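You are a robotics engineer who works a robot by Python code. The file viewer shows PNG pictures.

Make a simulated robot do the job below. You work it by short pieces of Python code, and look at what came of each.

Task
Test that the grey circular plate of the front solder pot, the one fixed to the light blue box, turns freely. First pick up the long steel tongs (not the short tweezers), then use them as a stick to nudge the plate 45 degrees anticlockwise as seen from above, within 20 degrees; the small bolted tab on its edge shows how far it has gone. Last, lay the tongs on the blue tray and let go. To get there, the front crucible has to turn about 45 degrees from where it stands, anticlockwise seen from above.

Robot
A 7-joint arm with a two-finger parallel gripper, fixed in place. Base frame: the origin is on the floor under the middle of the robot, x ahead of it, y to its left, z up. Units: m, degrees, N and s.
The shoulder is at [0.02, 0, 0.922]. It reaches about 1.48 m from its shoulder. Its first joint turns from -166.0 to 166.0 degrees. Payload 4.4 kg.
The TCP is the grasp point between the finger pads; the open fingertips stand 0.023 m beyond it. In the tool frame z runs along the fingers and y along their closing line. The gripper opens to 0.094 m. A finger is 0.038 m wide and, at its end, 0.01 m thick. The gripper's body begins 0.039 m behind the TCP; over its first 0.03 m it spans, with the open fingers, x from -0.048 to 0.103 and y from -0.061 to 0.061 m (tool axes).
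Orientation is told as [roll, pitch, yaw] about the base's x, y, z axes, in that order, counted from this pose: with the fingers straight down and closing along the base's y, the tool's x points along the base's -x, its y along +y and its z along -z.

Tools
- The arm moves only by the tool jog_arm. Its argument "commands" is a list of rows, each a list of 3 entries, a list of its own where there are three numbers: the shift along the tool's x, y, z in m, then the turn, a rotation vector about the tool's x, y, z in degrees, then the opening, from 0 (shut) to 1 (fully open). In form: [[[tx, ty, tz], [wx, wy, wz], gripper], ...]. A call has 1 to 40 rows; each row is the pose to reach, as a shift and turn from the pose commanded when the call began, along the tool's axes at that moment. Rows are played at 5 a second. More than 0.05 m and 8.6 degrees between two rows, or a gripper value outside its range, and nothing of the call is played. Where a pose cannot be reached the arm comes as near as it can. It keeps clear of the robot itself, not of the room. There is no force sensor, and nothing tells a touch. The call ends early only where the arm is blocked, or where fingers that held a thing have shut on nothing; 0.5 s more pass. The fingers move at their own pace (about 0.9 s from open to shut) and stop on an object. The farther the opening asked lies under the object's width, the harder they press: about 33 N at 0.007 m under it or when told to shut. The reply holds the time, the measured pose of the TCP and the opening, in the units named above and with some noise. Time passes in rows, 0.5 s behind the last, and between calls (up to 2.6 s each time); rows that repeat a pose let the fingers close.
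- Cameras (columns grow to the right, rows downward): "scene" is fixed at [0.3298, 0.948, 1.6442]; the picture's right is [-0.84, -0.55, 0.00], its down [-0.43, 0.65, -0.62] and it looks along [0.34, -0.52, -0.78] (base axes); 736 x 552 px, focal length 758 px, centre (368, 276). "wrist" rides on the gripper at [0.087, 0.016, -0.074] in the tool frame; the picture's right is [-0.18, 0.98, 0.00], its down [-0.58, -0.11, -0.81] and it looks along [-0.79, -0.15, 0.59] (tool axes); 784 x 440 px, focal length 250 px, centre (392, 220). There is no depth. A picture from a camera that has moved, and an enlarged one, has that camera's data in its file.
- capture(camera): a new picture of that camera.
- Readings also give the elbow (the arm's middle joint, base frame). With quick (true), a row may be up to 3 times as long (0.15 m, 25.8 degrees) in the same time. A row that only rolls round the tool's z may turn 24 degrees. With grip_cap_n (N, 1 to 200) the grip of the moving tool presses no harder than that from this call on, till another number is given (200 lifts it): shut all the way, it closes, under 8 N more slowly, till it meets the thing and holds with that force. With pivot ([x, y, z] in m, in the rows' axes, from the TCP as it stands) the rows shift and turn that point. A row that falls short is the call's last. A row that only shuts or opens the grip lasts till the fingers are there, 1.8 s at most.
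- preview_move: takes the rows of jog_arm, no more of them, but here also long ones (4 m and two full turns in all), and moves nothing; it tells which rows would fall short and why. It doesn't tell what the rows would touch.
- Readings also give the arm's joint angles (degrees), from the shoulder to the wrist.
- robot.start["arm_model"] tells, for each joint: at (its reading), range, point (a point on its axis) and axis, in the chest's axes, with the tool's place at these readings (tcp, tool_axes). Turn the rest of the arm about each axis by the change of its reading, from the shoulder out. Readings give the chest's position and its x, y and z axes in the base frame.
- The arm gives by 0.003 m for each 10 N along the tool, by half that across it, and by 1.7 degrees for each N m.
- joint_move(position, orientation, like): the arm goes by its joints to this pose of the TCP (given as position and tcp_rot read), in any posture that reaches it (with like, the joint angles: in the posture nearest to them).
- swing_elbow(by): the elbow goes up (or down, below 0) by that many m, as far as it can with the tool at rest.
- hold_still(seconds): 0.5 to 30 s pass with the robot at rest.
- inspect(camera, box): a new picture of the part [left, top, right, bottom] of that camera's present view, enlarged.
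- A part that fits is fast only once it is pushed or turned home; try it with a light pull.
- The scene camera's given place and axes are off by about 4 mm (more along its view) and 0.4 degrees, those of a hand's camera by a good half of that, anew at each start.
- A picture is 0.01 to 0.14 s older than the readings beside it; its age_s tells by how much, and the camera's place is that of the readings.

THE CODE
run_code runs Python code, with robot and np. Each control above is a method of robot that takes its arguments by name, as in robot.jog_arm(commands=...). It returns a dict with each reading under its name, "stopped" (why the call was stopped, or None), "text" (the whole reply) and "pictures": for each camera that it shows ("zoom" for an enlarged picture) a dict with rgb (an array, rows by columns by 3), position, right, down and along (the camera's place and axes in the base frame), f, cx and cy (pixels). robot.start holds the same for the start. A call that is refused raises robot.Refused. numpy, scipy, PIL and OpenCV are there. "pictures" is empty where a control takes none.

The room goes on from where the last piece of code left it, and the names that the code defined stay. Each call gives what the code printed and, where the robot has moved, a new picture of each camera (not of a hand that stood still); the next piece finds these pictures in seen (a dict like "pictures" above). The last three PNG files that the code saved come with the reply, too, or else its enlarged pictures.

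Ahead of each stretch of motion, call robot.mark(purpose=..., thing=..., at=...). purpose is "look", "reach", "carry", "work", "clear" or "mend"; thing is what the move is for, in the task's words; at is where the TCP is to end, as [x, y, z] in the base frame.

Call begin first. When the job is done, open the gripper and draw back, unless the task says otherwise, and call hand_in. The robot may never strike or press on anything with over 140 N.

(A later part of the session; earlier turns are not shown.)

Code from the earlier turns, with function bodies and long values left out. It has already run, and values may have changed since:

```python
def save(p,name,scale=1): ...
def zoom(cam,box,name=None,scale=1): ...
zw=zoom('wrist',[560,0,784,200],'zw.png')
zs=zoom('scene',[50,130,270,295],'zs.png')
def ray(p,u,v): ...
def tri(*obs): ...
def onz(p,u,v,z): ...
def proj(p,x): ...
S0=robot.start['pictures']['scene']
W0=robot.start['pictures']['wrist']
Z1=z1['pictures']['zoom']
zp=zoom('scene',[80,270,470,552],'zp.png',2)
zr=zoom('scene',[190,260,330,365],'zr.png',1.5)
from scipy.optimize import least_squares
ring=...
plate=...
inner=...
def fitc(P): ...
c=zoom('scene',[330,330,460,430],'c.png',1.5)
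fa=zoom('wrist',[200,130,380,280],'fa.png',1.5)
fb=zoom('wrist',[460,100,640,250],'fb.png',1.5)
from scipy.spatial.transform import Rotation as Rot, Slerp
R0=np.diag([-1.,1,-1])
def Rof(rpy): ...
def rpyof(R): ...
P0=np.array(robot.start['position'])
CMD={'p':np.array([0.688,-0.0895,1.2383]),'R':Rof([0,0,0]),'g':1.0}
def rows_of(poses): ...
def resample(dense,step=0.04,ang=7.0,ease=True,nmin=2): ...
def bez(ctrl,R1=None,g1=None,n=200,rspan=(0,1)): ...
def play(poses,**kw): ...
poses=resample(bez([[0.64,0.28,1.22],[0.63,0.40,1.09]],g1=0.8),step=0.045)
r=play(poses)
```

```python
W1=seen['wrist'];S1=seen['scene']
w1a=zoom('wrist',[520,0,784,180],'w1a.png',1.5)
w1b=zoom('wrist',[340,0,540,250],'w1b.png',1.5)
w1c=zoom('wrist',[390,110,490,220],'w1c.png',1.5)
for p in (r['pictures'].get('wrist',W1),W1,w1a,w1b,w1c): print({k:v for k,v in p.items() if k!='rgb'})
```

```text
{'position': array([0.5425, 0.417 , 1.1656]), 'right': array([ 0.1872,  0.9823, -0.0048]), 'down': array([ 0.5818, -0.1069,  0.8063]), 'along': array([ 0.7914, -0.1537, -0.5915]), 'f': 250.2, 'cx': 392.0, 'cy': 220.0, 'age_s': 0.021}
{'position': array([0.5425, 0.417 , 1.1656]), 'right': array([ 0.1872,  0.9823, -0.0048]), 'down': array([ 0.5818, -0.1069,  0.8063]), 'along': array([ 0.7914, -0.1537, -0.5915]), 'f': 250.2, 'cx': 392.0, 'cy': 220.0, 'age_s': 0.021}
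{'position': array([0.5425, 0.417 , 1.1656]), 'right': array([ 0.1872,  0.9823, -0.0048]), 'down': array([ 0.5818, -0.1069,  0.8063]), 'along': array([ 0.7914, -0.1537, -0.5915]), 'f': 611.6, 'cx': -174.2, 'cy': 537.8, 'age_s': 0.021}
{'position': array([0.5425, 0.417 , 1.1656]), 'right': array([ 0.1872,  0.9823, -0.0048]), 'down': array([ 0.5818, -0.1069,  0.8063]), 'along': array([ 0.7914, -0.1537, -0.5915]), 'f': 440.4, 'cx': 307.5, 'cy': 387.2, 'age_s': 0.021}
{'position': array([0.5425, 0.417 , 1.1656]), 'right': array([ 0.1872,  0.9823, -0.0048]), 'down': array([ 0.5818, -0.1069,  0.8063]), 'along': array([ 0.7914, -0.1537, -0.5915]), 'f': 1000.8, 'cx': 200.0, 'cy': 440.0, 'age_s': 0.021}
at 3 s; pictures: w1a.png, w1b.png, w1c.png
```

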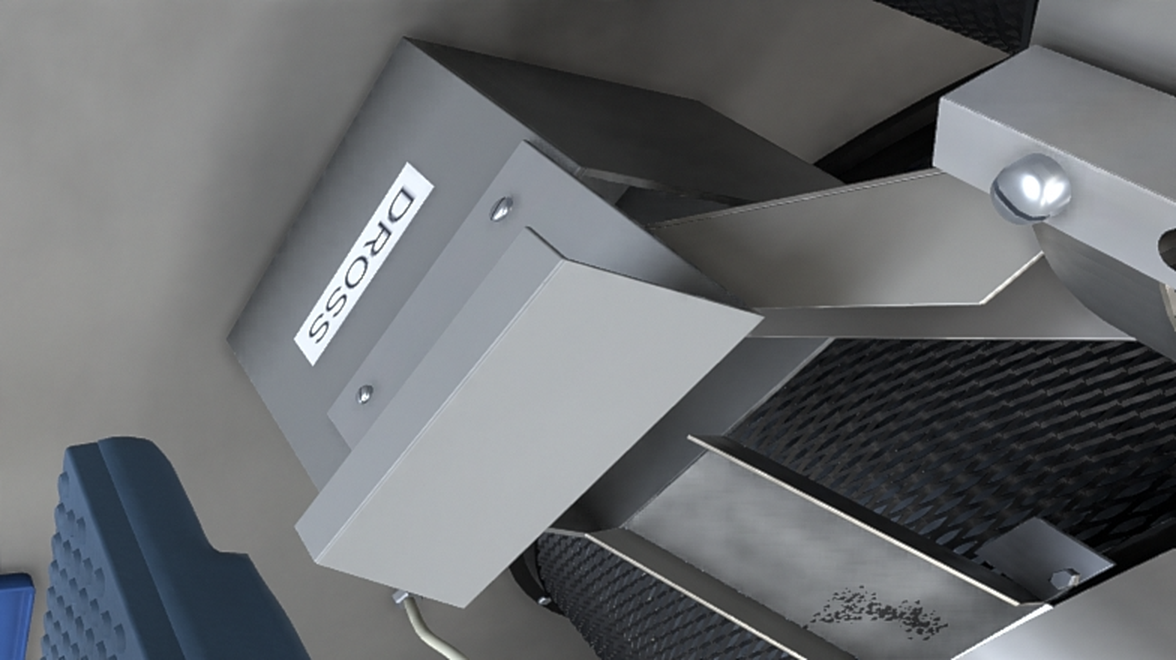

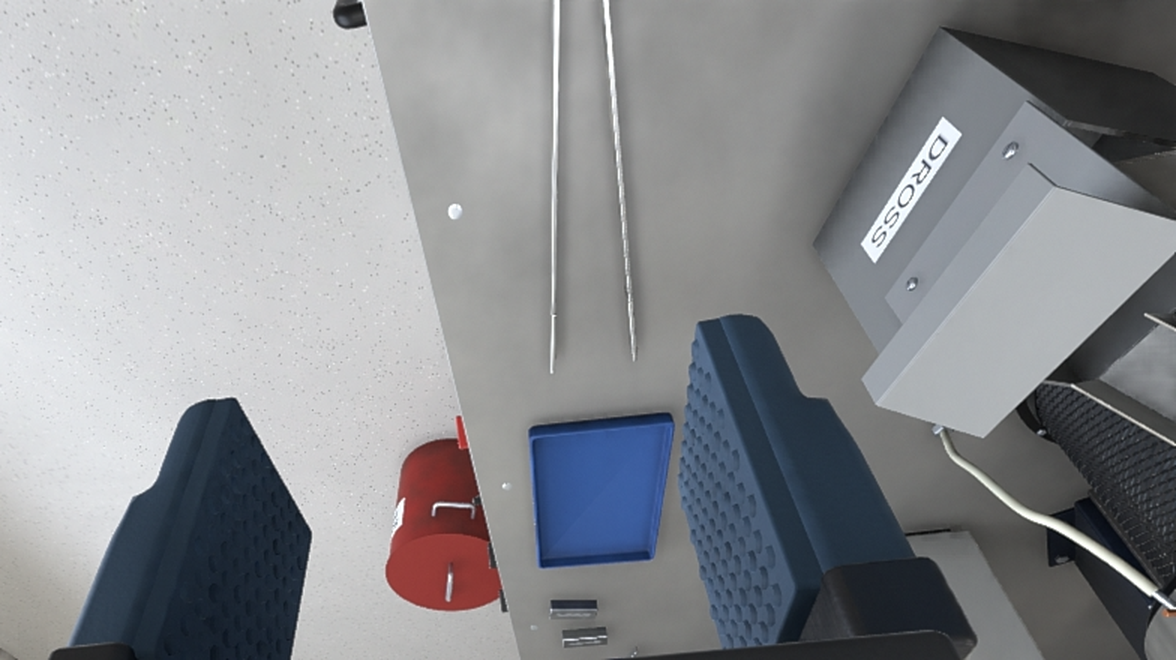

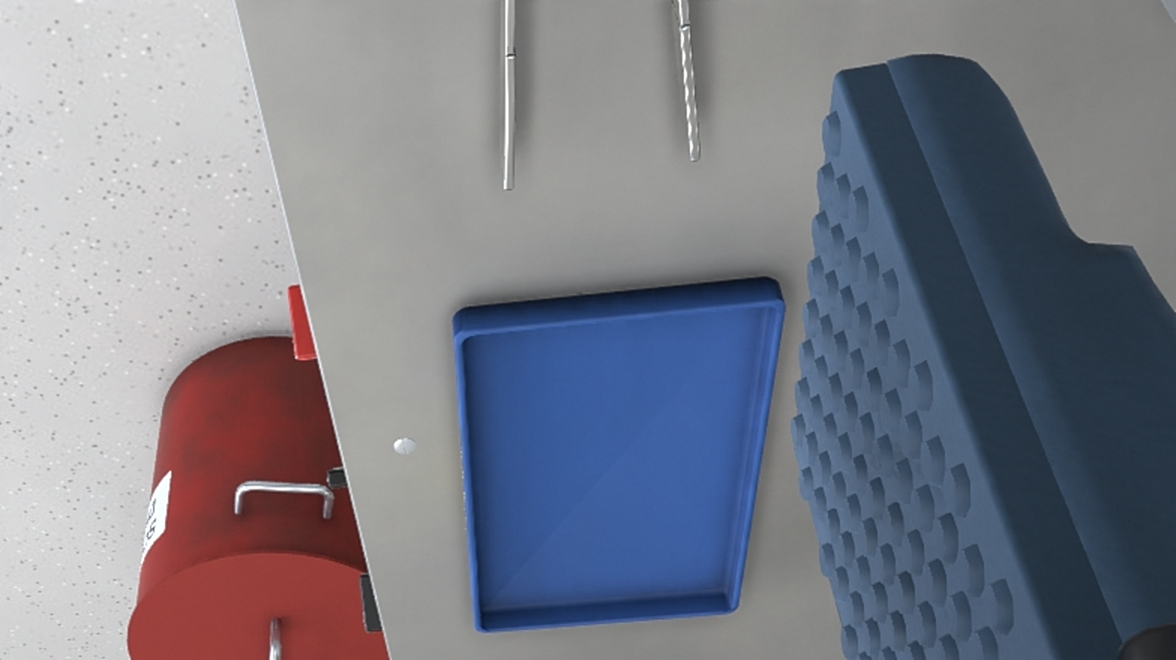

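```python
k=1/1.5
OBS={
'hood1':[(zr,456*k,123*k),(w1a,318*k,562*k)],
'hood2':[(zr,195*k,209*k),(w1a,465*k,607*k)],
'screw3':[(Z1,338,160.5),(w1b,455*k,211*k)],
'screw2':[(zs,601,300),(zw,441,191),(w1c,404*k,446*k)],
'screw1':[(zs,247,116.5),(w1b,534*k,627*k),(fb,732*k,297*k)],
'tipA':[(zr,644*k,31*k),(zw,612,31),(w1c,508*k,189*k)],
'tipB':[(zw,699,14),(w1c,695*k,160*k)],
'kneeA':[(zr,821*k,147*k),(w1c,510*k,56*k)],
'kneeB':[(zr,664*k,318*k),(w1c,685*k,27*k)],
'tr1':[(zs,409,220),(zw,412,286),(w1c,479*k,629*k)],
'tr2':[(zs,665,371),(zw,519,116),(w1c,459*k,337*k)],
'tr3':[(zs,245,351),(zw,521,275),(w1c,736*k,610*k)],
'tr4':[(zs,508,518),(zw,660,100),(w1c,781*k,302*k)],
}
for n,o in OBS.items(): print(n,tri(*o))
zh=tri(*OBS['hood1'])[0][2]
print('hood near',onz(w1a,564*k,259*k,zh),onz(w1a,762*k,317*k,tri(*OBS['hood2'])[0][2]),'bin',onz(w1a,405*k,38*k,0.757),onz(w1a,227*k,338*k,0.757))
print('legs',onz(w1b,557*k,1,0.775),onz(w1b,606*k,1,0.775))
g1=zoom('scene',[340,80,500,200],'g1.png',1.5)
for sy in (-1,1):
    for x in (0.019,-0.019):
        for t in (0,0.01):
            print(sy,x,t,proj(g1,np.array(r['position'])+Rof(r['tcp_rot'])@np.array([x,sy*(r['width']/2+t),0.023]))*1.5)
```

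```text
hood1 (array([0.7558, 0.5561, 0.9384]), [0.0012, 0.0012])
hood2 (array([0.7697, 0.597 , 0.9517]), [0.0011, 0.0011])
screw3 (array([0.7327, 0.3754, 0.7464]), [0.0034, 0.0034])
screw2 (array([0.9586, 0.3803, 0.7586]), [0.0037, 0.0027, 0.0039])
screw1 (array([1.1912, 0.3803, 0.7583]), [0.0025, 0.0036, 0.0019])
tipA (array([0.8354, 0.4274, 0.7768]), [0.0042, 0.0032, 0.0031])
tipB (array([0.8302, 0.4794, 0.7821]), [0.0002, 0.0002])
kneeA (array([0.798 , 0.4284, 0.7675]), [0.0018, 0.0018])
kneeB (array([0.7965, 0.4776, 0.7704]), [0.0019, 0.0019])
tr1 (array([1.0619, 0.398 , 0.7705]), [0.0029, 0.0026, 0.0034])
tr2 (array([0.8966, 0.4057, 0.7685]), [0.0049, 0.0057, 0.0029])
tr3 (array([1.0651, 0.5049, 0.7737]), [0.0021, 0.0021, 0.0024])
tr4 (array([0.9003, 0.5122, 0.7712]), [0.0031, 0.0031, 0.0015])
hood near [0.6717 0.5844 0.9384] [0.6861 0.625  0.9517] bin [0.684  0.6258 0.757 ] [0.7837 0.5891 0.757 ]
legs [0.6352 0.4418 0.775 ] [0.6393 0.4637 0.775 ]
-1 0.019 0 [720.5080313  459.69752422]
-1 0.019 0.01 [751.0007937  424.80328706]
-1 -0.019 0 [520.01183757 373.97464947]
-1 -0.019 0.01 [551.23641969 340.11235989]
1 0.019 0 [475.76863714 739.76380186]
1 0.019 0.01 [441.83850245 778.59157847]
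1 -0.019 0 [269.60417462 645.53558711]
1 -0.019 0.01 [234.91701217 683.15295971]
at 3 s; pictures: g1.png
```

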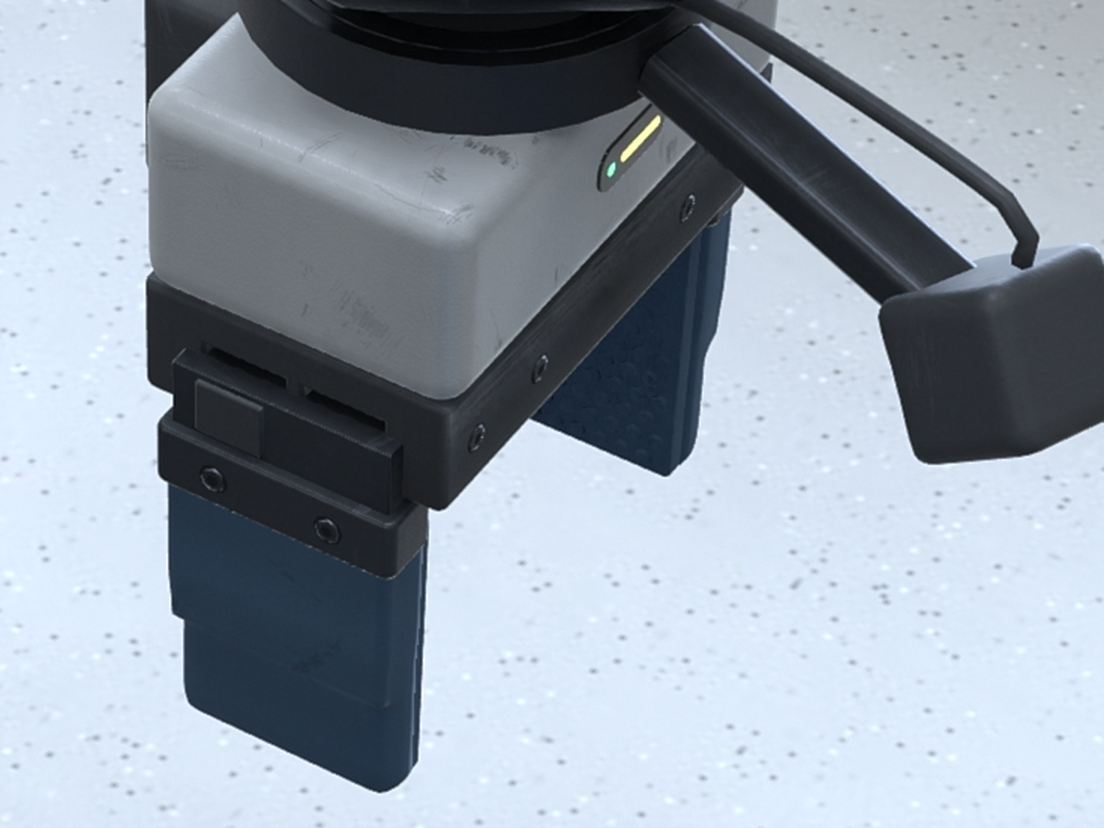

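```python
def Rc_of(p):
    M=np.array([p['right'],p['down'],p['along']],float).T
    U,_,V=np.linalg.svd(M);return U@V
am=robot.start['arm_model']
Rt0=np.array(am['tool_axes']).T; Pt0=np.array(am['tcp'])+[0,0,0.922]
RW=Rt0.T@Rc_of(W0); PW=Rt0.T@(W0['position']-Pt0); print(PW)
def is_scene(p): return np.allclose(p['position'],S0['position'])
def toolpose(w):
    R=Rc_of(w)@RW.T; return w['position']-R@PW,R
def fix(p,c=None):
    c=CAL if c is None else c
    R=Rc_of(p);o=0 if is_scene(p) else 6
    R2=R@Rot.from_rotvec(c[o+3:o+6]).as_matrix()
    return dict(p,position=p['position']+R@c[o:o+3],right=R2[:,0],down=R2[:,1],along=R2[:,2])
w1d=zoom('wrist',[210,240,590,330],'w1d.png',1.5)
# points that ride on the tool: name:(prior,sigma,[(pic,u,v,wristpic giving the tool pose)])
TOBS={
'L0a':([0.019,-0.047,0.023],0.001,[(fa,580*k,103*k,W0)]),
'L0b':([-0.019,-0.047,0.023],0.001,[(fa,724*k,323*k,W0)]),
'R0a':([0.019,0.047,0.023],0.001,[(fb,385*k,80*k,W0)]),
'R0b':([-0.019,0.047,0.023],0.001,[(fb,332*k,358*k,W0)]),
'L1a':([0.019,-0.038,0.023],0.001,[(w1b,234*k,398*k,W1),(g1,668*k,477*k,W1)]),
'L1b':([-0.019,-0.038,0.023],0.001,[(w1b,312*k,533*k,W1)]),
'R1a':([0.019,0.038,0.023],0.001,[(w1c,835*k,71*k,W1),(g1,419*k,757*k,W1)]),
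'R1b':([-0.019,0.038,0.023],0.001,[(w1c,791*k,440*k,W1)]),
'sc4':([0.03,0.045,-0.045],0.03,[(W1,555.5,274,W1),(g1,477*k,437*k,W1)]),
'sc3':([0.03,0.025,-0.045],0.03,[(W1,472,281,W1),(g1,540*k,369*k,W1)]),
'sc2':([0.03,-0.025,-0.045],0.03,[(W1,299,293,W1),(g1,687*k,209*k,W1)]),
}
SAMEZ=[['screw1','screw2','screw3'],['tr1','tr2','tr3','tr4'],['tipA','tipB','kneeA','kneeB']]
def BA(verbose=True):
    global CAL,PTS,TPTS
    wn=list(OBS);tn=list(TOBS)
    x0=np.r_[np.zeros(12),np.concatenate([tri(*OBS[n])[0] for n in wn]),np.concatenate([TOBS[n][0] for n in tn])]
    sig=np.array([.004,.004,.008,.007,.007,.007,.0025,.0025,.004,.004,.004,.004])
    def px(p): return p['f']*(0.5/758 if is_scene(p) else 0.5/250)
    def f(x,lab=None):
        c=x[:12];X=x[12:].reshape(-1,3);res=[c/sig];cache={}
        def F(p):
            if id(p) not in cache: cache[id(p)]=fix(p,c)
            return cache[id(p)]
        for i,n in enumerate(wn):
            for p,u,v in OBS[n]:
                e=(proj(F(p),X[i])-[u,v])/px(p);res.append(e)
                if lab is not None: lab.setdefault(n,[]).append(round(float(np.linalg.norm(e)),1))
        for i,n in enumerate(tn):
            pr,s,ob=TOBS[n];Y=X[len(wn)+i];res.append((Y-pr)/s)
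            for p,u,v,w in ob:
                P,R=TP[id(w)];e=(proj(F(p),P+R@Y)-[u,v])/px(p);res.append(e)
                if lab is not None: lab.setdefault(n,[]).append(round(float(np.linalg.norm(e)),1))
        for L in SAMEZ:
            z=np.array([X[wn.index(n),2] for n in L]);res.append((z-z.mean())/0.0005)
        return np.concatenate(res)
    TP={id(o[3]):toolpose(o[3]) for n in tn for o in TOBS[n][2]}
    s=least_squares(f,x0,loss='soft_l1',x_scale=0.001);lab={};f(s.x,lab)
    cov=np.linalg.inv(s.jac.T@s.jac);sd=np.sqrt(np.diag(cov))[12:].reshape(-1,3)
    CAL=s.x[:12];X=s.x[12:].reshape(-1,3);PTS=dict(zip(wn,X));TPTS=dict(zip(tn,X[len(wn):]))
    print('cal',(CAL*1000).round(1),'cost',round(s.cost,1))
    if verbose:
        for i,n in enumerate(wn+tn): print(n,X[i].round(4),(sd[i]*1000).round(1),lab[n])
BA()
```

```text
[ 0.08719837  0.01630132 -0.07400163]
cal [ 2.7 -1.9 -4.9  1.3  5.6  1.1 -1.9 -0.1  6.1  1.8 -2.3  1.5] cost 14.2
hood1 [0.753  0.5491 0.9401] [1.2 0.9 1.4] [0.4, 0.3]
hood2 [0.7678 0.5896 0.952 ] [1.3 1.  1.3] [0.3, 0.3]
screw3 [0.7255 0.374  0.7588] [1.4 1.4 2.1] [0.3, 0.3]
screw2 [0.9573 0.3735 0.7588] [1.9 1.6 2.1] [0.1, 0.4, 0.5]
screw1 [1.1887 0.373  0.7588] [2.6 2.1 2.1] [0.2, 1.0, 0.3]
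tipA [0.835  0.4207 0.7771] [1.7 1.3 1.8] [0.2, 0.2, 0.2]
tipB [0.835  0.4764 0.7772] [1.9 1.4 1.9] [0.4, 0.3]
kneeA [0.7906 0.4249 0.7772] [1.6 1.3 1.9] [0.4, 0.4]
kneeB [0.7908 0.4726 0.7772] [1.6 1.2 1.9] [0.3, 0.4]
tr1 [1.0601 0.3909 0.7708] [2.2 1.8 2. ] [0.2, 0.4, 0.1]
tr2 [0.896  0.3993 0.7706] [1.9 1.6 2.1] [0.4, 4.7, 0.5]
tr3 [1.0652 0.4973 0.7714] [2.4 1.7 2.1] [1.3, 1.3, 0.5]
tr4 [0.9002 0.5047 0.7708] [1.9 1.5 2. ] [0.3, 0.6, 1.4]
L0a [ 0.0185 -0.0471  0.0226] [0.7 0.7 0.9] [0.1]
L0b [-0.0185 -0.0474  0.0233] [0.8 0.7 0.8] [0.2]
R0a [0.0186 0.0473 0.0226] [0.7 0.6 0.9] [0.1]
R0b [-0.0184  0.0475  0.0234] [0.9 0.6 0.8] [0.2]
L1a [ 0.0185 -0.0384  0.0225] [0.7 0.6 0.8] [0.3, 0.2]
L1b [-0.0186 -0.0385  0.0231] [0.8 0.6 0.8] [0.2]
R1a [0.0184 0.0386 0.0229] [0.7 0.5 0.7] [0.1, 0.7]
R1b [-0.0184  0.0384  0.0235] [1.  0.6 0.9] [0.2]
sc4 [ 0.0256  0.0394 -0.0472] [0.9 0.6 0.7] [0.1, 0.3]
sc3 [ 0.0255  0.0215 -0.0474] [1.  0.5 0.7] [0.1, 0.3]
sc2 [ 0.0256 -0.0215 -0.0473] [1.2 0.9 0.8] [0.1, 0.3]
at 3 s; pictures: w1d.png
```

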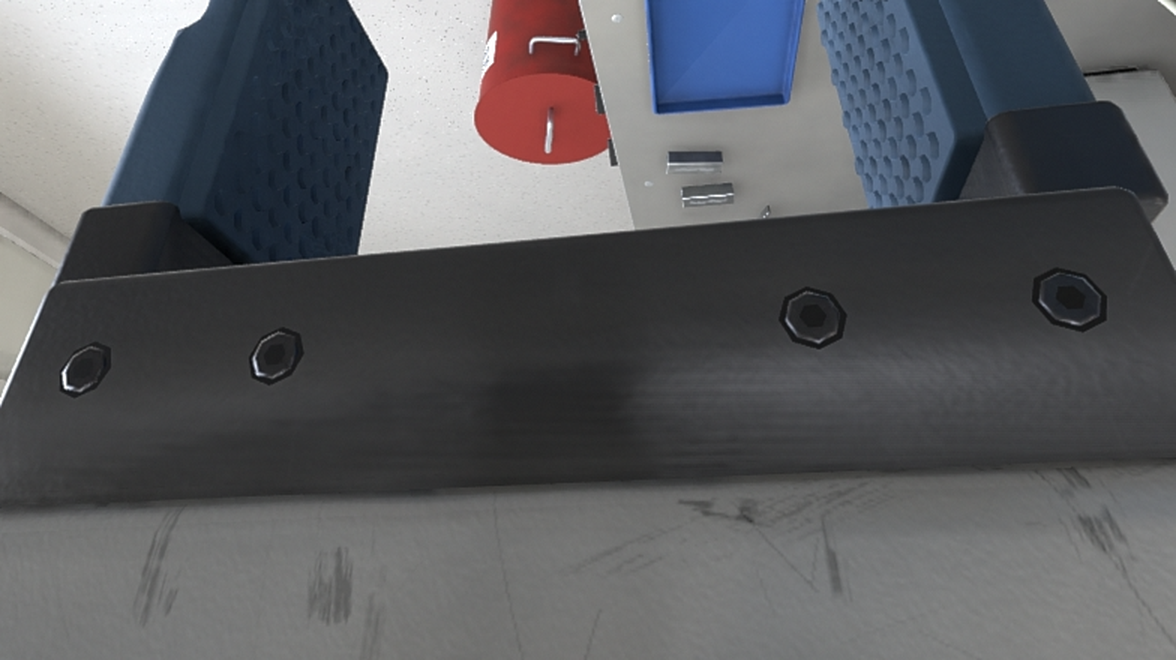

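```python
OBS['tr2'].pop(1); BA(False)
print('hinge',onz(fix(c),663*k,216*k,0.779),'legs',onz(fix(w1b),557*k,1,0.777),onz(fix(w1b),606*k,1,0.777))
def xyint(o1,o2):
    (a,d),(b,e)=ray(fix(o1[0]),*o1[1:]),ray(fix(o2[0]),*o2[1:])
    t=np.linalg.solve(np.array([d[:2],-e[:2]]).T,(b-a)[:2]);return (a+d*t[0]).round(4),(b+e*t[1]).round(4)
print('post',xyint((zr,812*k,266*k),(w1a,940*k,98*k)))
for z in (0.98,0.99,1.0,1.01,1.02):
    print(z,[fitc([onz(fix(zp),u/2,v/2,z) for u,v in L]) for L in (ring,plate,inner)],onz(fix(zr),834*k,560*k,z))
```

```text
cal [ 3.4 -1.8 -4.3  1.5  4.9  0.9 -2.  -0.2  6.1  1.3 -1.3  1.1] cost 8.9
hinge [0.5803 0.4495 0.779 ] legs [0.6377 0.4385 0.777 ] [0.6419 0.46   0.777 ]
post (array([0.6375, 0.6014, 1.0446]), array([0.6375, 0.6014, 0.9736]))
0.98 [(array([0.5573, 0.7455, 0.1641]), np.float64(0.0012)), (array([0.5614, 0.7428, 0.1369]), np.float64(0.001)), (array([0.5648, 0.7413, 0.0893]), np.float64(0.0014))] [0.6385 0.603  0.98  ]
0.99 [(array([0.5539, 0.7485, 0.1616]), np.float64(0.0012)), (array([0.5579, 0.7459, 0.1348]), np.float64(0.0009)), (array([0.5613, 0.7443, 0.0879]), np.float64(0.0014))] [0.6338 0.6082 0.99  ]
1.0 [(array([0.5504, 0.7515, 0.1592]), np.float64(0.0012)), (array([0.5543, 0.7489, 0.1328]), np.float64(0.0009)), (array([0.5577, 0.7474, 0.0866]), np.float64(0.0014))] [0.6292 0.6133 1.    ]
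1.01 [(array([0.547 , 0.7546, 0.1567]), np.float64(0.0012)), (array([0.5508, 0.752 , 0.1307]), np.float64(0.0009)), (array([0.5541, 0.7505, 0.0852]), np.float64(0.0013))] [0.6245 0.6185 1.01  ]
1.02 [(array([0.5435, 0.7576, 0.1543]), np.float64(0.0011)), (array([0.5473, 0.7551, 0.1287]), np.float64(0.0009)), (array([0.5506, 0.7536, 0.0839]), np.float64(0.0013))] [0.6198 0.6236 1.02  ]
at 3 s; pictures: none, as the robot has not moved
```

```python
poses=resample(bez([[0.645,0.44,0.95],[0.645,0.449,0.83]],g1=0.65),step=0.04)
r=play(poses)
```

```text
t: 5.4
position: [0.6447, 0.4496, 0.8288]
tcp_rot: [-0.1, 0.2, -0.2]
width: 0.0621
joint angles: [-35.8, 14.2, 28.1, 99.6, 0.1, 38.4, 35.9]
elbow: [0.3013, 0.205, 1.4677]
joints allow a turn about the tool's z of: [130.0, -200.0]
chest position: [0.0008, 0.0005, 0.922]
chest axes: [[1.0, 0.0, 0.0], [0.0, 1.0, 0.0], [0.0, 0.0, 1.0]]
stopped None cmd [0.645 0.449 0.83 ] [0. 0. 0.]
at 5 s; pictures: scene, wrist
```

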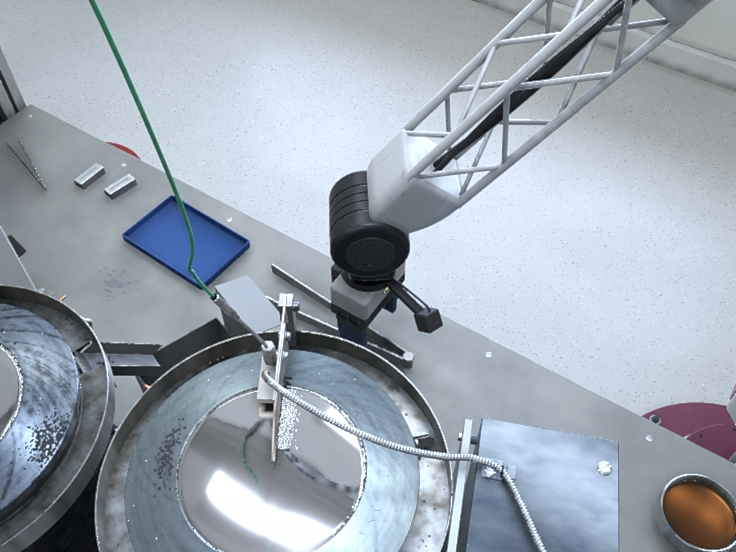

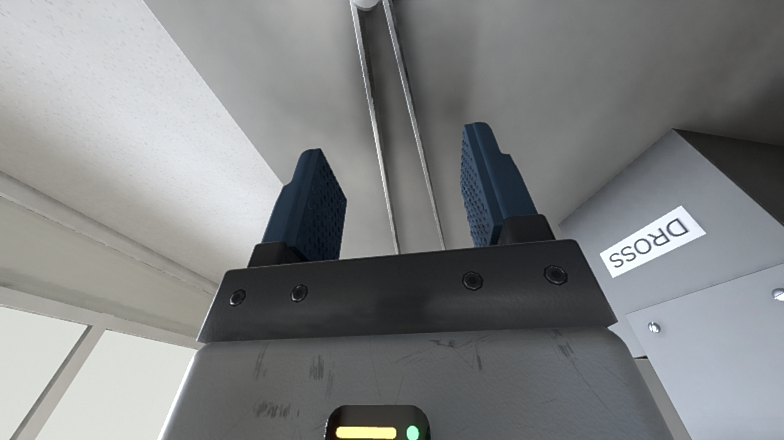

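```python
W2=seen['wrist'];S2=seen['scene']
w2a=zoom('wrist',[300,0,460,90],'w2a.png',1.5)
w2b=zoom('wrist',[540,110,784,350],'w2b.png',2)
w2c=zoom('wrist',[300,130,530,260],'w2c.png',1.5)
print(toolpose(W2),toolpose(w2a)[0],toolpose(w2b)[0])
```

```text
(array([0.64431354, 0.44904409, 0.8284427 ]), array([[-9.99987271e-01,  4.10977716e-03, -2.92865084e-03],
       [ 4.10965118e-03,  9.99991564e-01,  4.90259827e-05],
       [ 2.92881759e-03,  3.69896252e-05, -9.99995715e-01]])) [0.64431354 0.44904409 0.8284427 ] [0.64431354 0.44904409 0.8284427 ]
at 5 s; pictures: w2a.png, w2b.png, w2c.png
```

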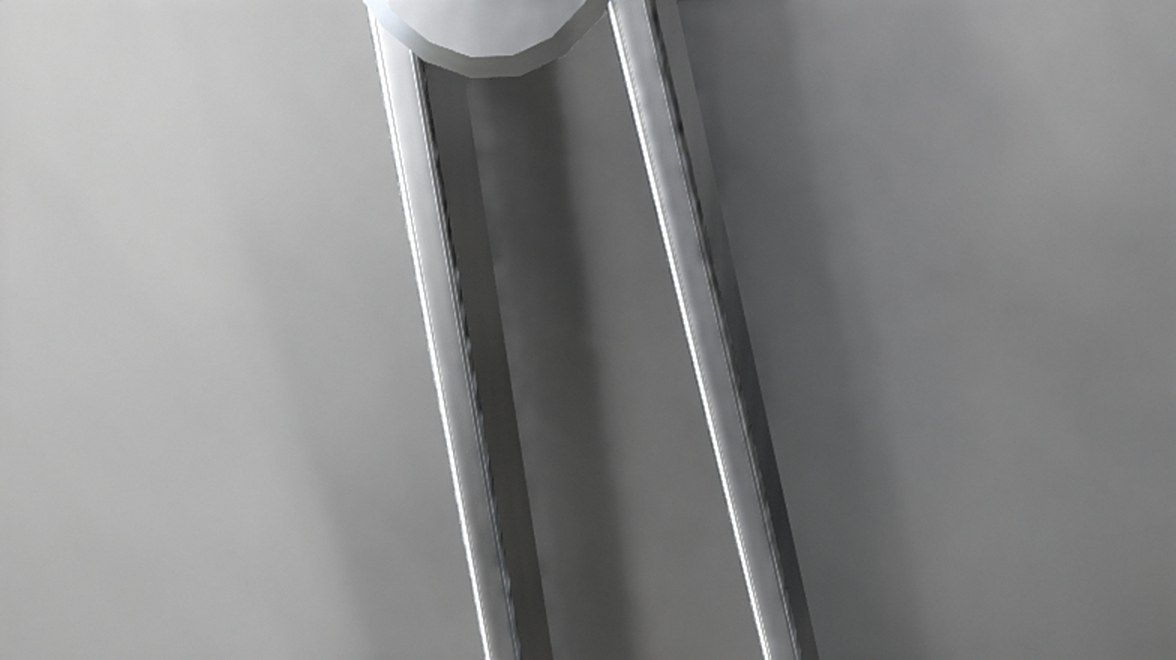

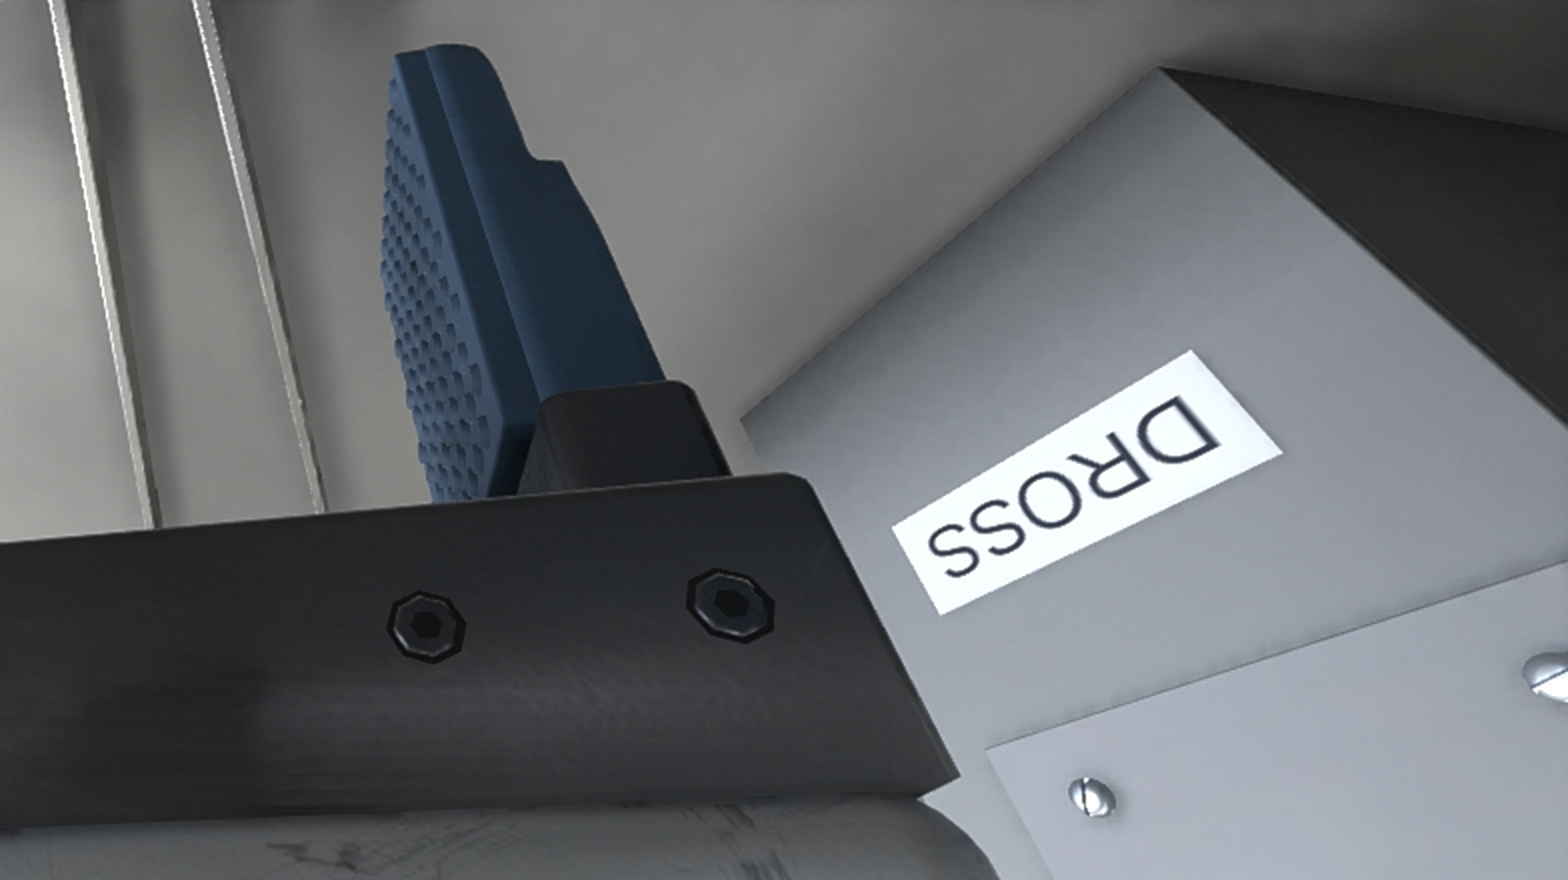

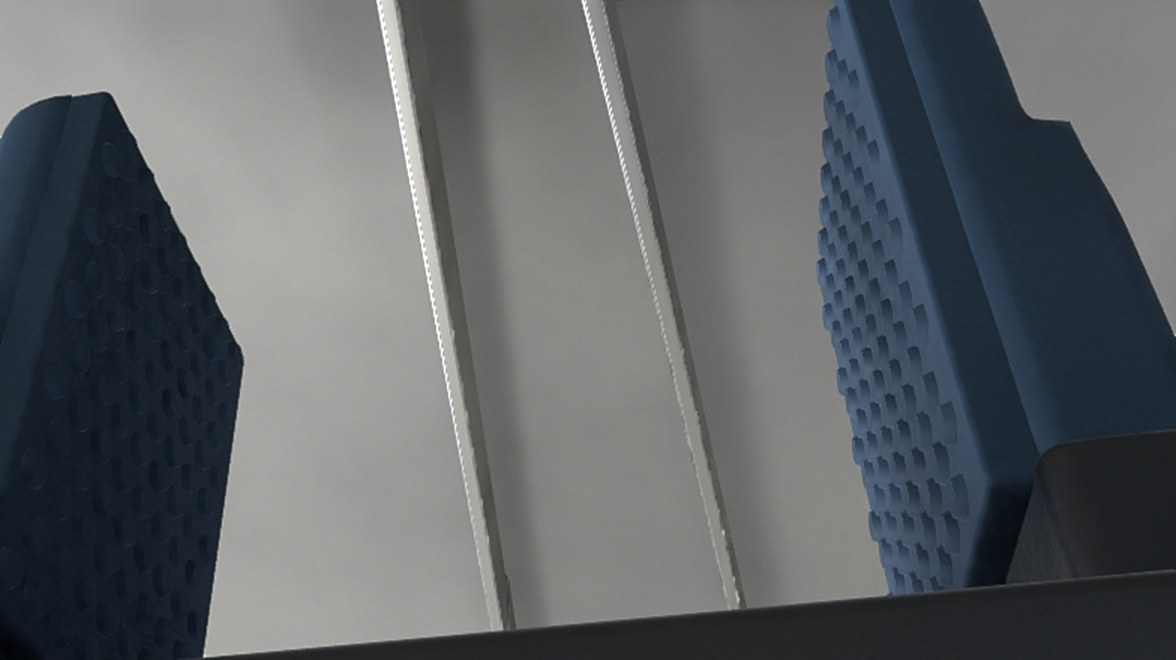

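```python
h=0.5
OBS.update({
'bin1':[(w1a,405*k,38*k),(w2b,1159*h,67*h)],
'bin2':[(w1a,227*k,338*k),(w2b,741*h,417*h)],
'lab1':[(w1a,408*k,163*k),(w2b,1191*h,350*h)],
'lab2':[(w1a,435*k,187*k),(w2b,1283*h,453*h)],
'lab3':[(w1a,312*k,366*k),(w2b,941*h,615*h)],
'lab4':[(w1a,294*k,338*k),(w2b,892*h,527*h)],
'hs':[(w1a,364*k,394*k),(w2b,1091*h,797*h)],
})
BA()
for p,u,v in [(w2a,405,100),(w2a,645,100),(w2a,500,650),(w2a,780,650),(w2c,390,5),(w2c,595,5),(w2c,496,620),(w2c,733,600)]: print(onz(fix(p),u*k,v*k,PTS['tipA'][2]))
print('hinge',onz(fix(c),663*k,216*k,PTS['tipA'][2]+.002))
```

```text
cal [ 3.7 -1.6 -4.3  1.7  4.5  1.  -2.  -0.2  6.1  0.9 -1.1  1.1] cost 9.2
hood1 [0.7529 0.5491 0.9404] [1.1 0.8 1.3] [0.4, 0.3]
hood2 [0.7676 0.5896 0.9523] [1.2 0.9 1.3] [0.2, 0.2]
screw3 [0.7256 0.3743 0.7594] [1.1 1.1 1.9] [0.3, 0.3]
screw2 [0.9573 0.3738 0.7595] [1.2 1.2 1.8] [0.2, 0.3, 0.4]
screw1 [1.1886 0.3735 0.7595] [1.7 1.6 1.9] [0.2, 0.9, 0.3]
tipA [0.835  0.4209 0.7776] [1.  1.  1.5] [0.1, 0.2, 0.1]
tipB [0.8349 0.4765 0.7777] [1.2 1.1 1.5] [0.2, 0.2]
kneeA [0.7906 0.4251 0.7777] [1.1 1.  1.6] [0.4, 0.4]
kneeB [0.7909 0.4728 0.7777] [1.1 1.  1.6] [0.3, 0.4]
tr1 [1.0598 0.3913 0.7718] [1.4 1.4 1.8] [0.3, 0.6, 0.2]
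tr2 [0.8957 0.4002 0.772 ] [1.3 1.3 1.8] [0.1, 0.1]
tr3 [1.0647 0.4977 0.7724] [1.5 1.4 1.9] [1.2, 1.0, 0.5]
tr4 [0.8999 0.5049 0.7718] [1.2 1.2 1.8] [0.2, 1.2, 1.4]
bin1 [0.687  0.6208 0.757 ] [1.3 1.5 1.5] [0.3, 0.1]
bin2 [0.7853 0.584  0.7577] [1.8 1.3 1.5] [0.1, 0.0]
lab1 [0.7077 0.6114 0.8026] [1.2 1.2 1. ] [0.0, 0.0]
lab2 [0.7077 0.6114 0.8227] [1.1 1.1 0.9] [0.2, 0.1]
lab3 [0.7637 0.5906 0.823 ] [1.4 1.1 1. ] [0.5, 0.3]
lab4 [0.7633 0.5905 0.8031] [1.5 1.1 1.1] [0.0, 0.0]
hs [0.754  0.5916 0.86  ] [1.2 0.9 0.9] [0.1, 0.0]
L0a [ 0.0185 -0.0471  0.0226] [0.7 0.7 0.9] [0.1]
L0b [-0.0185 -0.0473  0.0233] [0.8 0.7 0.8] [0.2]
R0a [0.0186 0.0473 0.0226] [0.7 0.6 0.9] [0.1]
R0b [-0.0184  0.0475  0.0234] [0.9 0.6 0.8] [0.2]
L1a [ 0.0184 -0.0384  0.0225] [0.7 0.6 0.8] [0.3, 0.2]
L1b [-0.0187 -0.0385  0.0231] [0.8 0.6 0.8] [0.2]
R1a [0.0184 0.0385 0.0229] [0.7 0.5 0.7] [0.1, 0.7]
R1b [-0.0184  0.0384  0.0236] [1.  0.6 0.9] [0.2]
sc4 [ 0.0257  0.0394 -0.0472] [0.9 0.6 0.7] [0.1, 0.3]
sc3 [ 0.0256  0.0215 -0.0473] [1.  0.5 0.7] [0.1, 0.3]
sc2 [ 0.0257 -0.0215 -0.0473] [1.2 0.8 0.8] [0.0, 0.2]
[0.5887 0.4431 0.7776]
[0.591  0.4555 0.7776]
[0.6171 0.4405 0.7776]
[0.6205 0.4584 0.7776]
[0.6401 0.4388 0.7776]
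[0.6443 0.4606 0.7776]
[0.7758 0.4266 0.7776]
[0.7767 0.472  0.7776]
hinge [0.5802 0.4498 0.7796]
at 5 s; pictures: none, as the robot has not moved
```

```python
robot.mark(purpose='reach',thing='long steel tongs',at=[0.645,0.4495,0.7845])
poses=resample(bez([[0.645,0.4495,0.7845]],g1=0.55),step=0.018)
poses+= [(poses[-1][0],poses[-1][1],0.0)]
r=play(poses)
W3=robot.capture(camera='wrist')['pictures']['wrist'];print(toolpose(W3))
s3=zoom('scene',[240,230,480,410],'s3.png',1.5)
```

```text
t: 7.6
position: [0.6444, 0.4496, 0.7857]
tcp_rot: [0.0, 0.1, -0.2]
width: 0.0116
joint angles: [-35.7, 16.4, 29.7, 99.1, 0.1, 34.9, 35.8]
elbow: [0.3241, 0.2148, 1.4467]
joints allow a turn about the tool's z of: [130.0, -200.0]
chest position: [0.0008, 0.0005, 0.922]
chest axes: [[1.0, 0.0, 0.0], [0.0, 1.0, 0.0], [0.0, 0.0, 1.0]]
stopped None cmd [0.645  0.4495 0.7845] [0. 0. 0.]
(array([0.64533723, 0.44855111, 0.78430373]), array([[-9.99988830e-01,  4.72216145e-03,  2.27165109e-04],
       [ 4.72235632e-03,  9.99988485e-01,  8.65154550e-04],
       [-2.23087091e-04,  8.66217640e-04, -9.99999605e-01]]))
at 8 s; pictures: scene, wrist, s3.png
```

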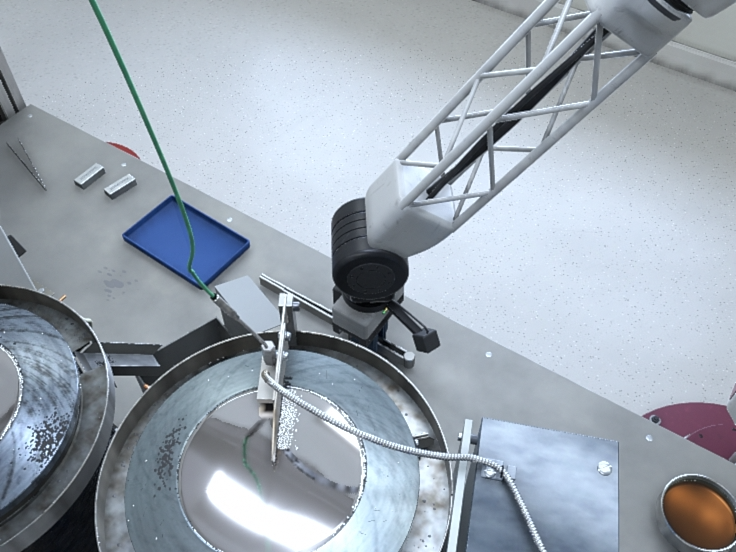

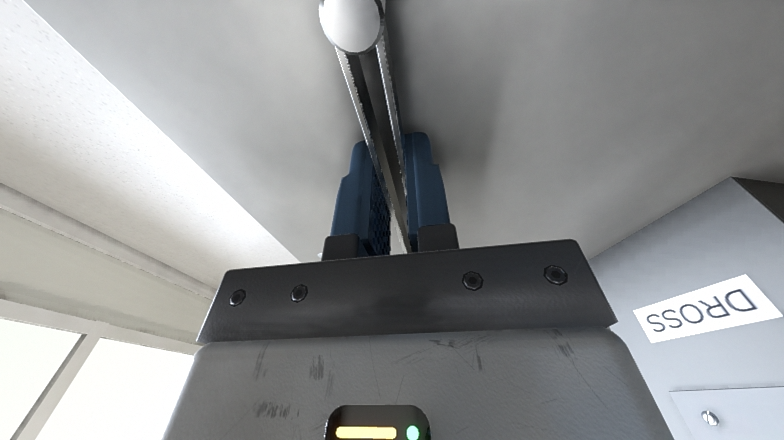

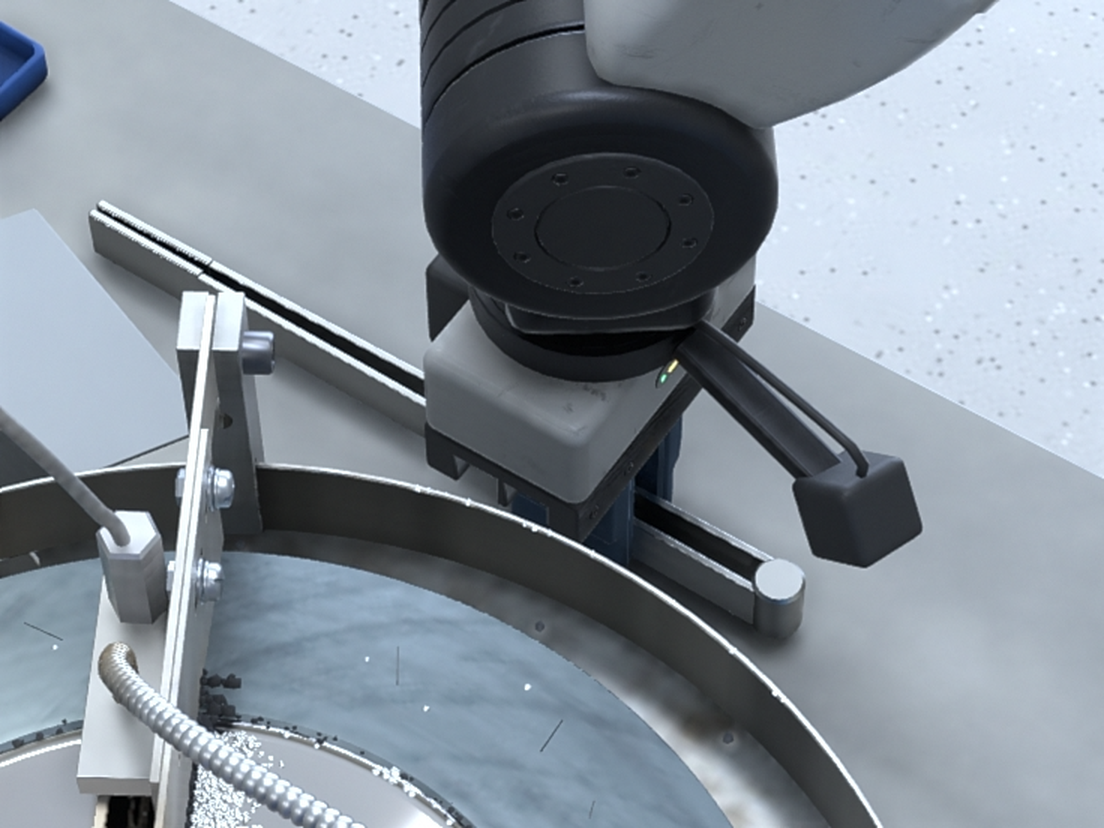

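```python
P3,R3=toolpose(W3)
for u,v,z in [(100,203,.7776),(90,212,.7776),(779,578,.7796)]:
    X=onz(fix(s3),u*k,v*k,z);print(X,(R3.T@(X-P3)).round(4))
Xt=onz(fix(s3),89*k,214*k,.7776)
for z in (0.758,0.76,0.762): print(z,proj(fix(s3),[Xt[0],Xt[1],z])*1.5)
TIP=np.array([-0.190,0,0.0155])
Rp=Rof([0,85,-43])
goal=np.array([0.53,0.58,1.07])-Rp@TIP
poses=resample(bez([[0.645,0.44,1.0],[0.63,0.44,1.22],goal],R1=Rp,rspan=(0.08,0.95)),step=0.04,ang=6.5)
for p,R,g in poses: print(p.round(3),'tip',(p+R@TIP).round(3),'cam',(p+R@[0.095,0.016,-0.074]).round(3),'wrist',(p+R@[0,0,-0.177]).round(3))
print(robot.preview_move(commands=rows_of(poses))['text'])
ext=[(np.array(t)-Rp@TIP,Rp,0) for t in ([0.45,0.655,1.03],[0.45,0.655,0.98],[0.56,0.6,0.98])]
print(robot.preview_move(commands=rows_of(poses+ext)))
```

```text
[0.8353 0.4444 0.7776] [-0.19   -0.0033  0.0067]
[0.8357 0.4491 0.7776] [-0.1904  0.0014  0.0067]
[0.5795 0.4485 0.7796] [ 0.0658 -0.0004  0.0047]
0.758 [ 95.46488228 251.76520369]
0.76 [ 94.7989822  247.95813396]
0.762 [ 94.13123352 244.14049544]
[0.645 0.449 0.797] tip [0.835 0.449 0.782] cam [0.55  0.465 0.871] wrist [0.645 0.449 0.974]
[0.645 0.448 0.823] tip [0.835 0.448 0.807] cam [0.55  0.464 0.897] wrist [0.645 0.448 1.   ]
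[0.644 0.447 0.861] tip [0.833 0.442 0.833] cam [0.554 0.463 0.941] wrist [0.655 0.442 1.037]
[0.643 0.446 0.898] tip [0.828 0.435 0.853] cam [0.562 0.463 0.986] wrist [0.67  0.434 1.072]
[0.642 0.446 0.934] tip [0.821 0.43  0.872] cam [0.57  0.463 1.031] wrist [0.684 0.427 1.105]
[0.639 0.447 0.97 ] tip [0.811 0.426 0.89 ] cam [0.578 0.462 1.073] wrist [0.697 0.419 1.135]
[0.636 0.449 1.005] tip [0.799 0.425 0.908] cam [0.585 0.463 1.114] wrist [0.708 0.412 1.163]
[0.633 0.452 1.038] tip [0.785 0.425 0.926] cam [0.593 0.463 1.152] wrist [0.717 0.406 1.187]
[0.628 0.456 1.07 ] tip [0.768 0.428 0.943] cam [0.599 0.464 1.188] wrist [0.724 0.402 1.209]
[0.622 0.461 1.101] tip [0.748 0.433 0.96 ] cam [0.605 0.467 1.221] wrist [0.728 0.398 1.228]
[0.616 0.469 1.129] tip [0.727 0.441 0.977] cam [0.61  0.47  1.251] wrist [0.73  0.396 1.244]
[0.608 0.477 1.156] tip [0.703 0.451 0.993] cam [0.613 0.474 1.277] wrist [0.729 0.397 1.256]
[0.599 0.488 1.18 ] tip [0.677 0.465 1.008] cam [0.615 0.48  1.3  ] wrist [0.726 0.399 1.266]
[0.589 0.501 1.202] tip [0.649 0.482 1.022] cam [0.616 0.488 1.319] wrist [0.719 0.404 1.272]
[0.577 0.516 1.221] tip [0.62  0.501 1.036] cam [0.614 0.497 1.335] wrist [0.709 0.411 1.275]
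[0.564 0.534 1.237] tip [0.588 0.524 1.048] cam [0.611 0.509 1.346] wrist [0.695 0.422 1.274]
[0.549 0.554 1.25 ] tip [0.556 0.551 1.059] cam [0.605 0.523 1.353] wrist [0.679 0.435 1.271]
[0.536 0.571 1.257] tip [0.537 0.57  1.067] cam [0.595 0.538 1.358] wrist [0.665 0.45  1.273]
[0.529 0.581 1.261] tip [0.53 0.58 1.07] cam [0.588 0.548 1.362] wrist [0.658 0.461 1.276]
every row is in reach
{'stopped': None, 'text': 'every row is in reach', 'every row is in reach': '', 'pictures': {}}
at 8 s; pictures: scene, wrist
```

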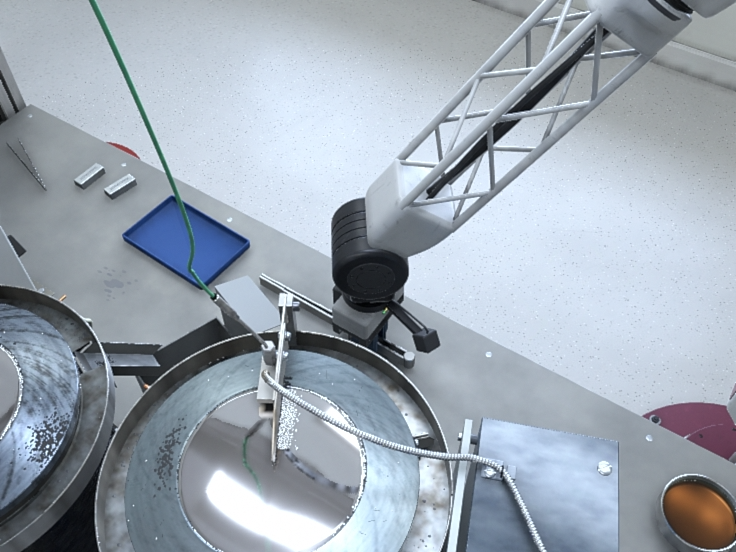

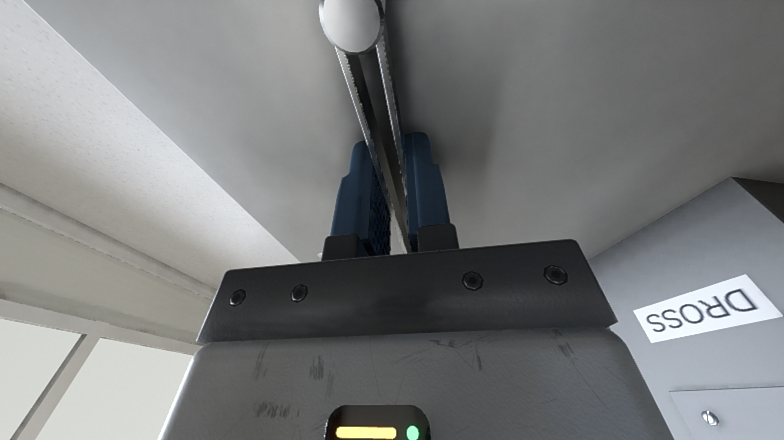

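```python
TIP=np.array([-0.190,-0.0005,0.0158])
goal=np.array([0.485,0.535,1.06])-Rp@TIP
poses=resample(bez([[0.645,0.445,1.0],[0.57,0.43,1.2],goal],R1=Rp,rspan=(0.08,0.97)),step=0.04,ang=6.5)
print([ (p+R@TIP).round(3).tolist() for p,R,g in poses])
t=robot.preview_move(commands=rows_of(poses))['text'];print(t)
assert 'every row' in t
robot.mark(purpose='carry',thing='long steel tongs',at=goal.round(3).tolist())
r=play(poses)
```

```text
[[0.835, 0.449, 0.782], [0.834, 0.448, 0.809], [0.83, 0.442, 0.835], [0.822, 0.435, 0.855], [0.81, 0.429, 0.874], [0.795, 0.424, 0.892], [0.777, 0.422, 0.911], [0.756, 0.421, 0.928], [0.732, 0.422, 0.945], [0.706, 0.426, 0.962], [0.678, 0.433, 0.978], [0.648, 0.442, 0.993], [0.616, 0.454, 1.008], [0.584, 0.469, 1.022], [0.55, 0.488, 1.035], [0.516, 0.509, 1.047], [0.493, 0.526, 1.055], [0.485, 0.535, 1.06]]
every row is in reach
t: 11.6
position: [0.4862, 0.5369, 1.2514]
tcp_rot: [0.0, 84.8, -42.8]
width: 0.0116
joint angles: [-35.0, 2.9, 16.4, 103.4, 79.1, 97.3, 56.0]
elbow: [0.1619, 0.0976, 1.5662]
joints allow a turn about the tool's z of: [110.0, -230.0]
chest position: [0.0008, 0.0005, 0.922]
chest axes: [[1.0, 0.0, 0.0], [0.0, 1.0, 0.0], [0.0, 0.0, 1.0]]
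stopped None cmd [0.4847 0.5359 1.2507] [ -0.  85. -43.]
at 12 s; pictures: scene, wrist
```

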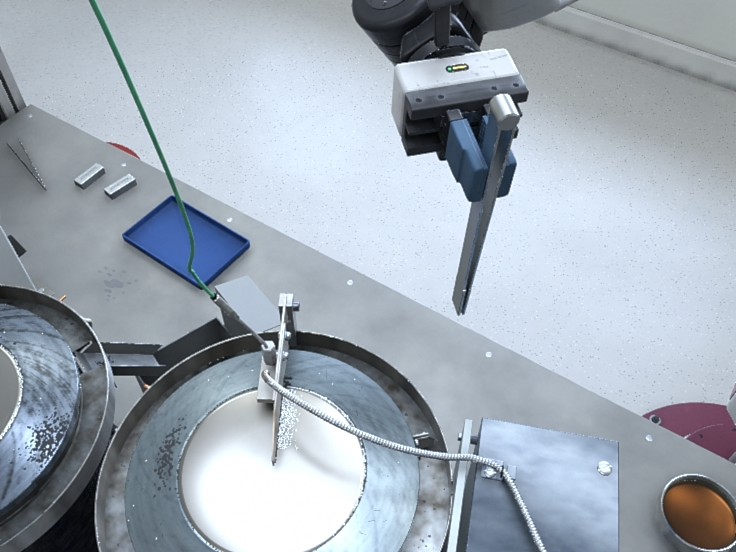

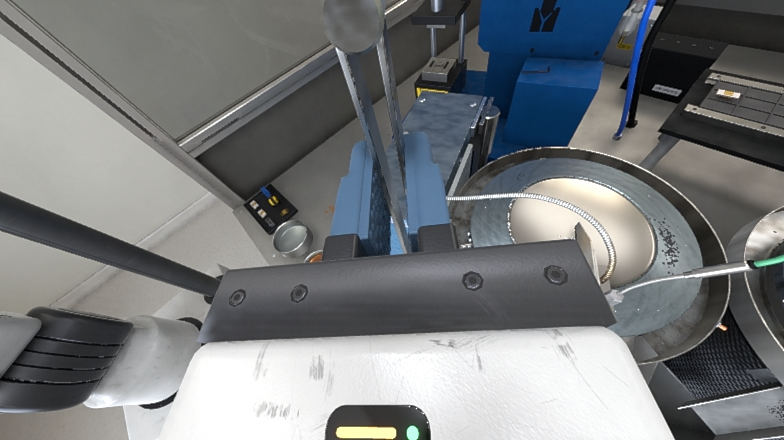

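```python
W4=seen['wrist'];S4=seen['scene']
w4a=zoom('wrist',[430,180,560,253],'w4a.png',1.5)
w4b=zoom('wrist',[420,135,784,375],'w4b.png',2)
s4=zoom('scene',[410,250,530,340],'s4.png',1.5)
print(toolpose(W4),toolpose(w4a)[0])
P4,R4=toolpose(W4)
for y in (-0.0045,0.0035):
    for z in (0.0067,0.025): print(y,z,proj(fix(s4),P4+R4@[-0.1902,y,z])*1.5)
```

```text
(array([0.48533782, 0.53468287, 1.25073991]), array([[-6.61992149e-02,  6.79763042e-01, -7.30438147e-01],
       [ 6.25198443e-02,  7.33431313e-01,  6.76882408e-01],
       [ 9.95845843e-01, -8.57795240e-04, -9.10512458e-02]])) [0.48533782 0.53468287 1.25073991]
-0.0045 0.0067 [473.57798715 428.12023271]
-0.0045 0.025 [527.97732689 573.13639138]
0.0035 0.0067 [401.47105661 442.9047565 ]
0.0035 0.025 [454.99813771 588.36620347]
at 12 s; pictures: w4a.png, w4b.png, s4.png
```

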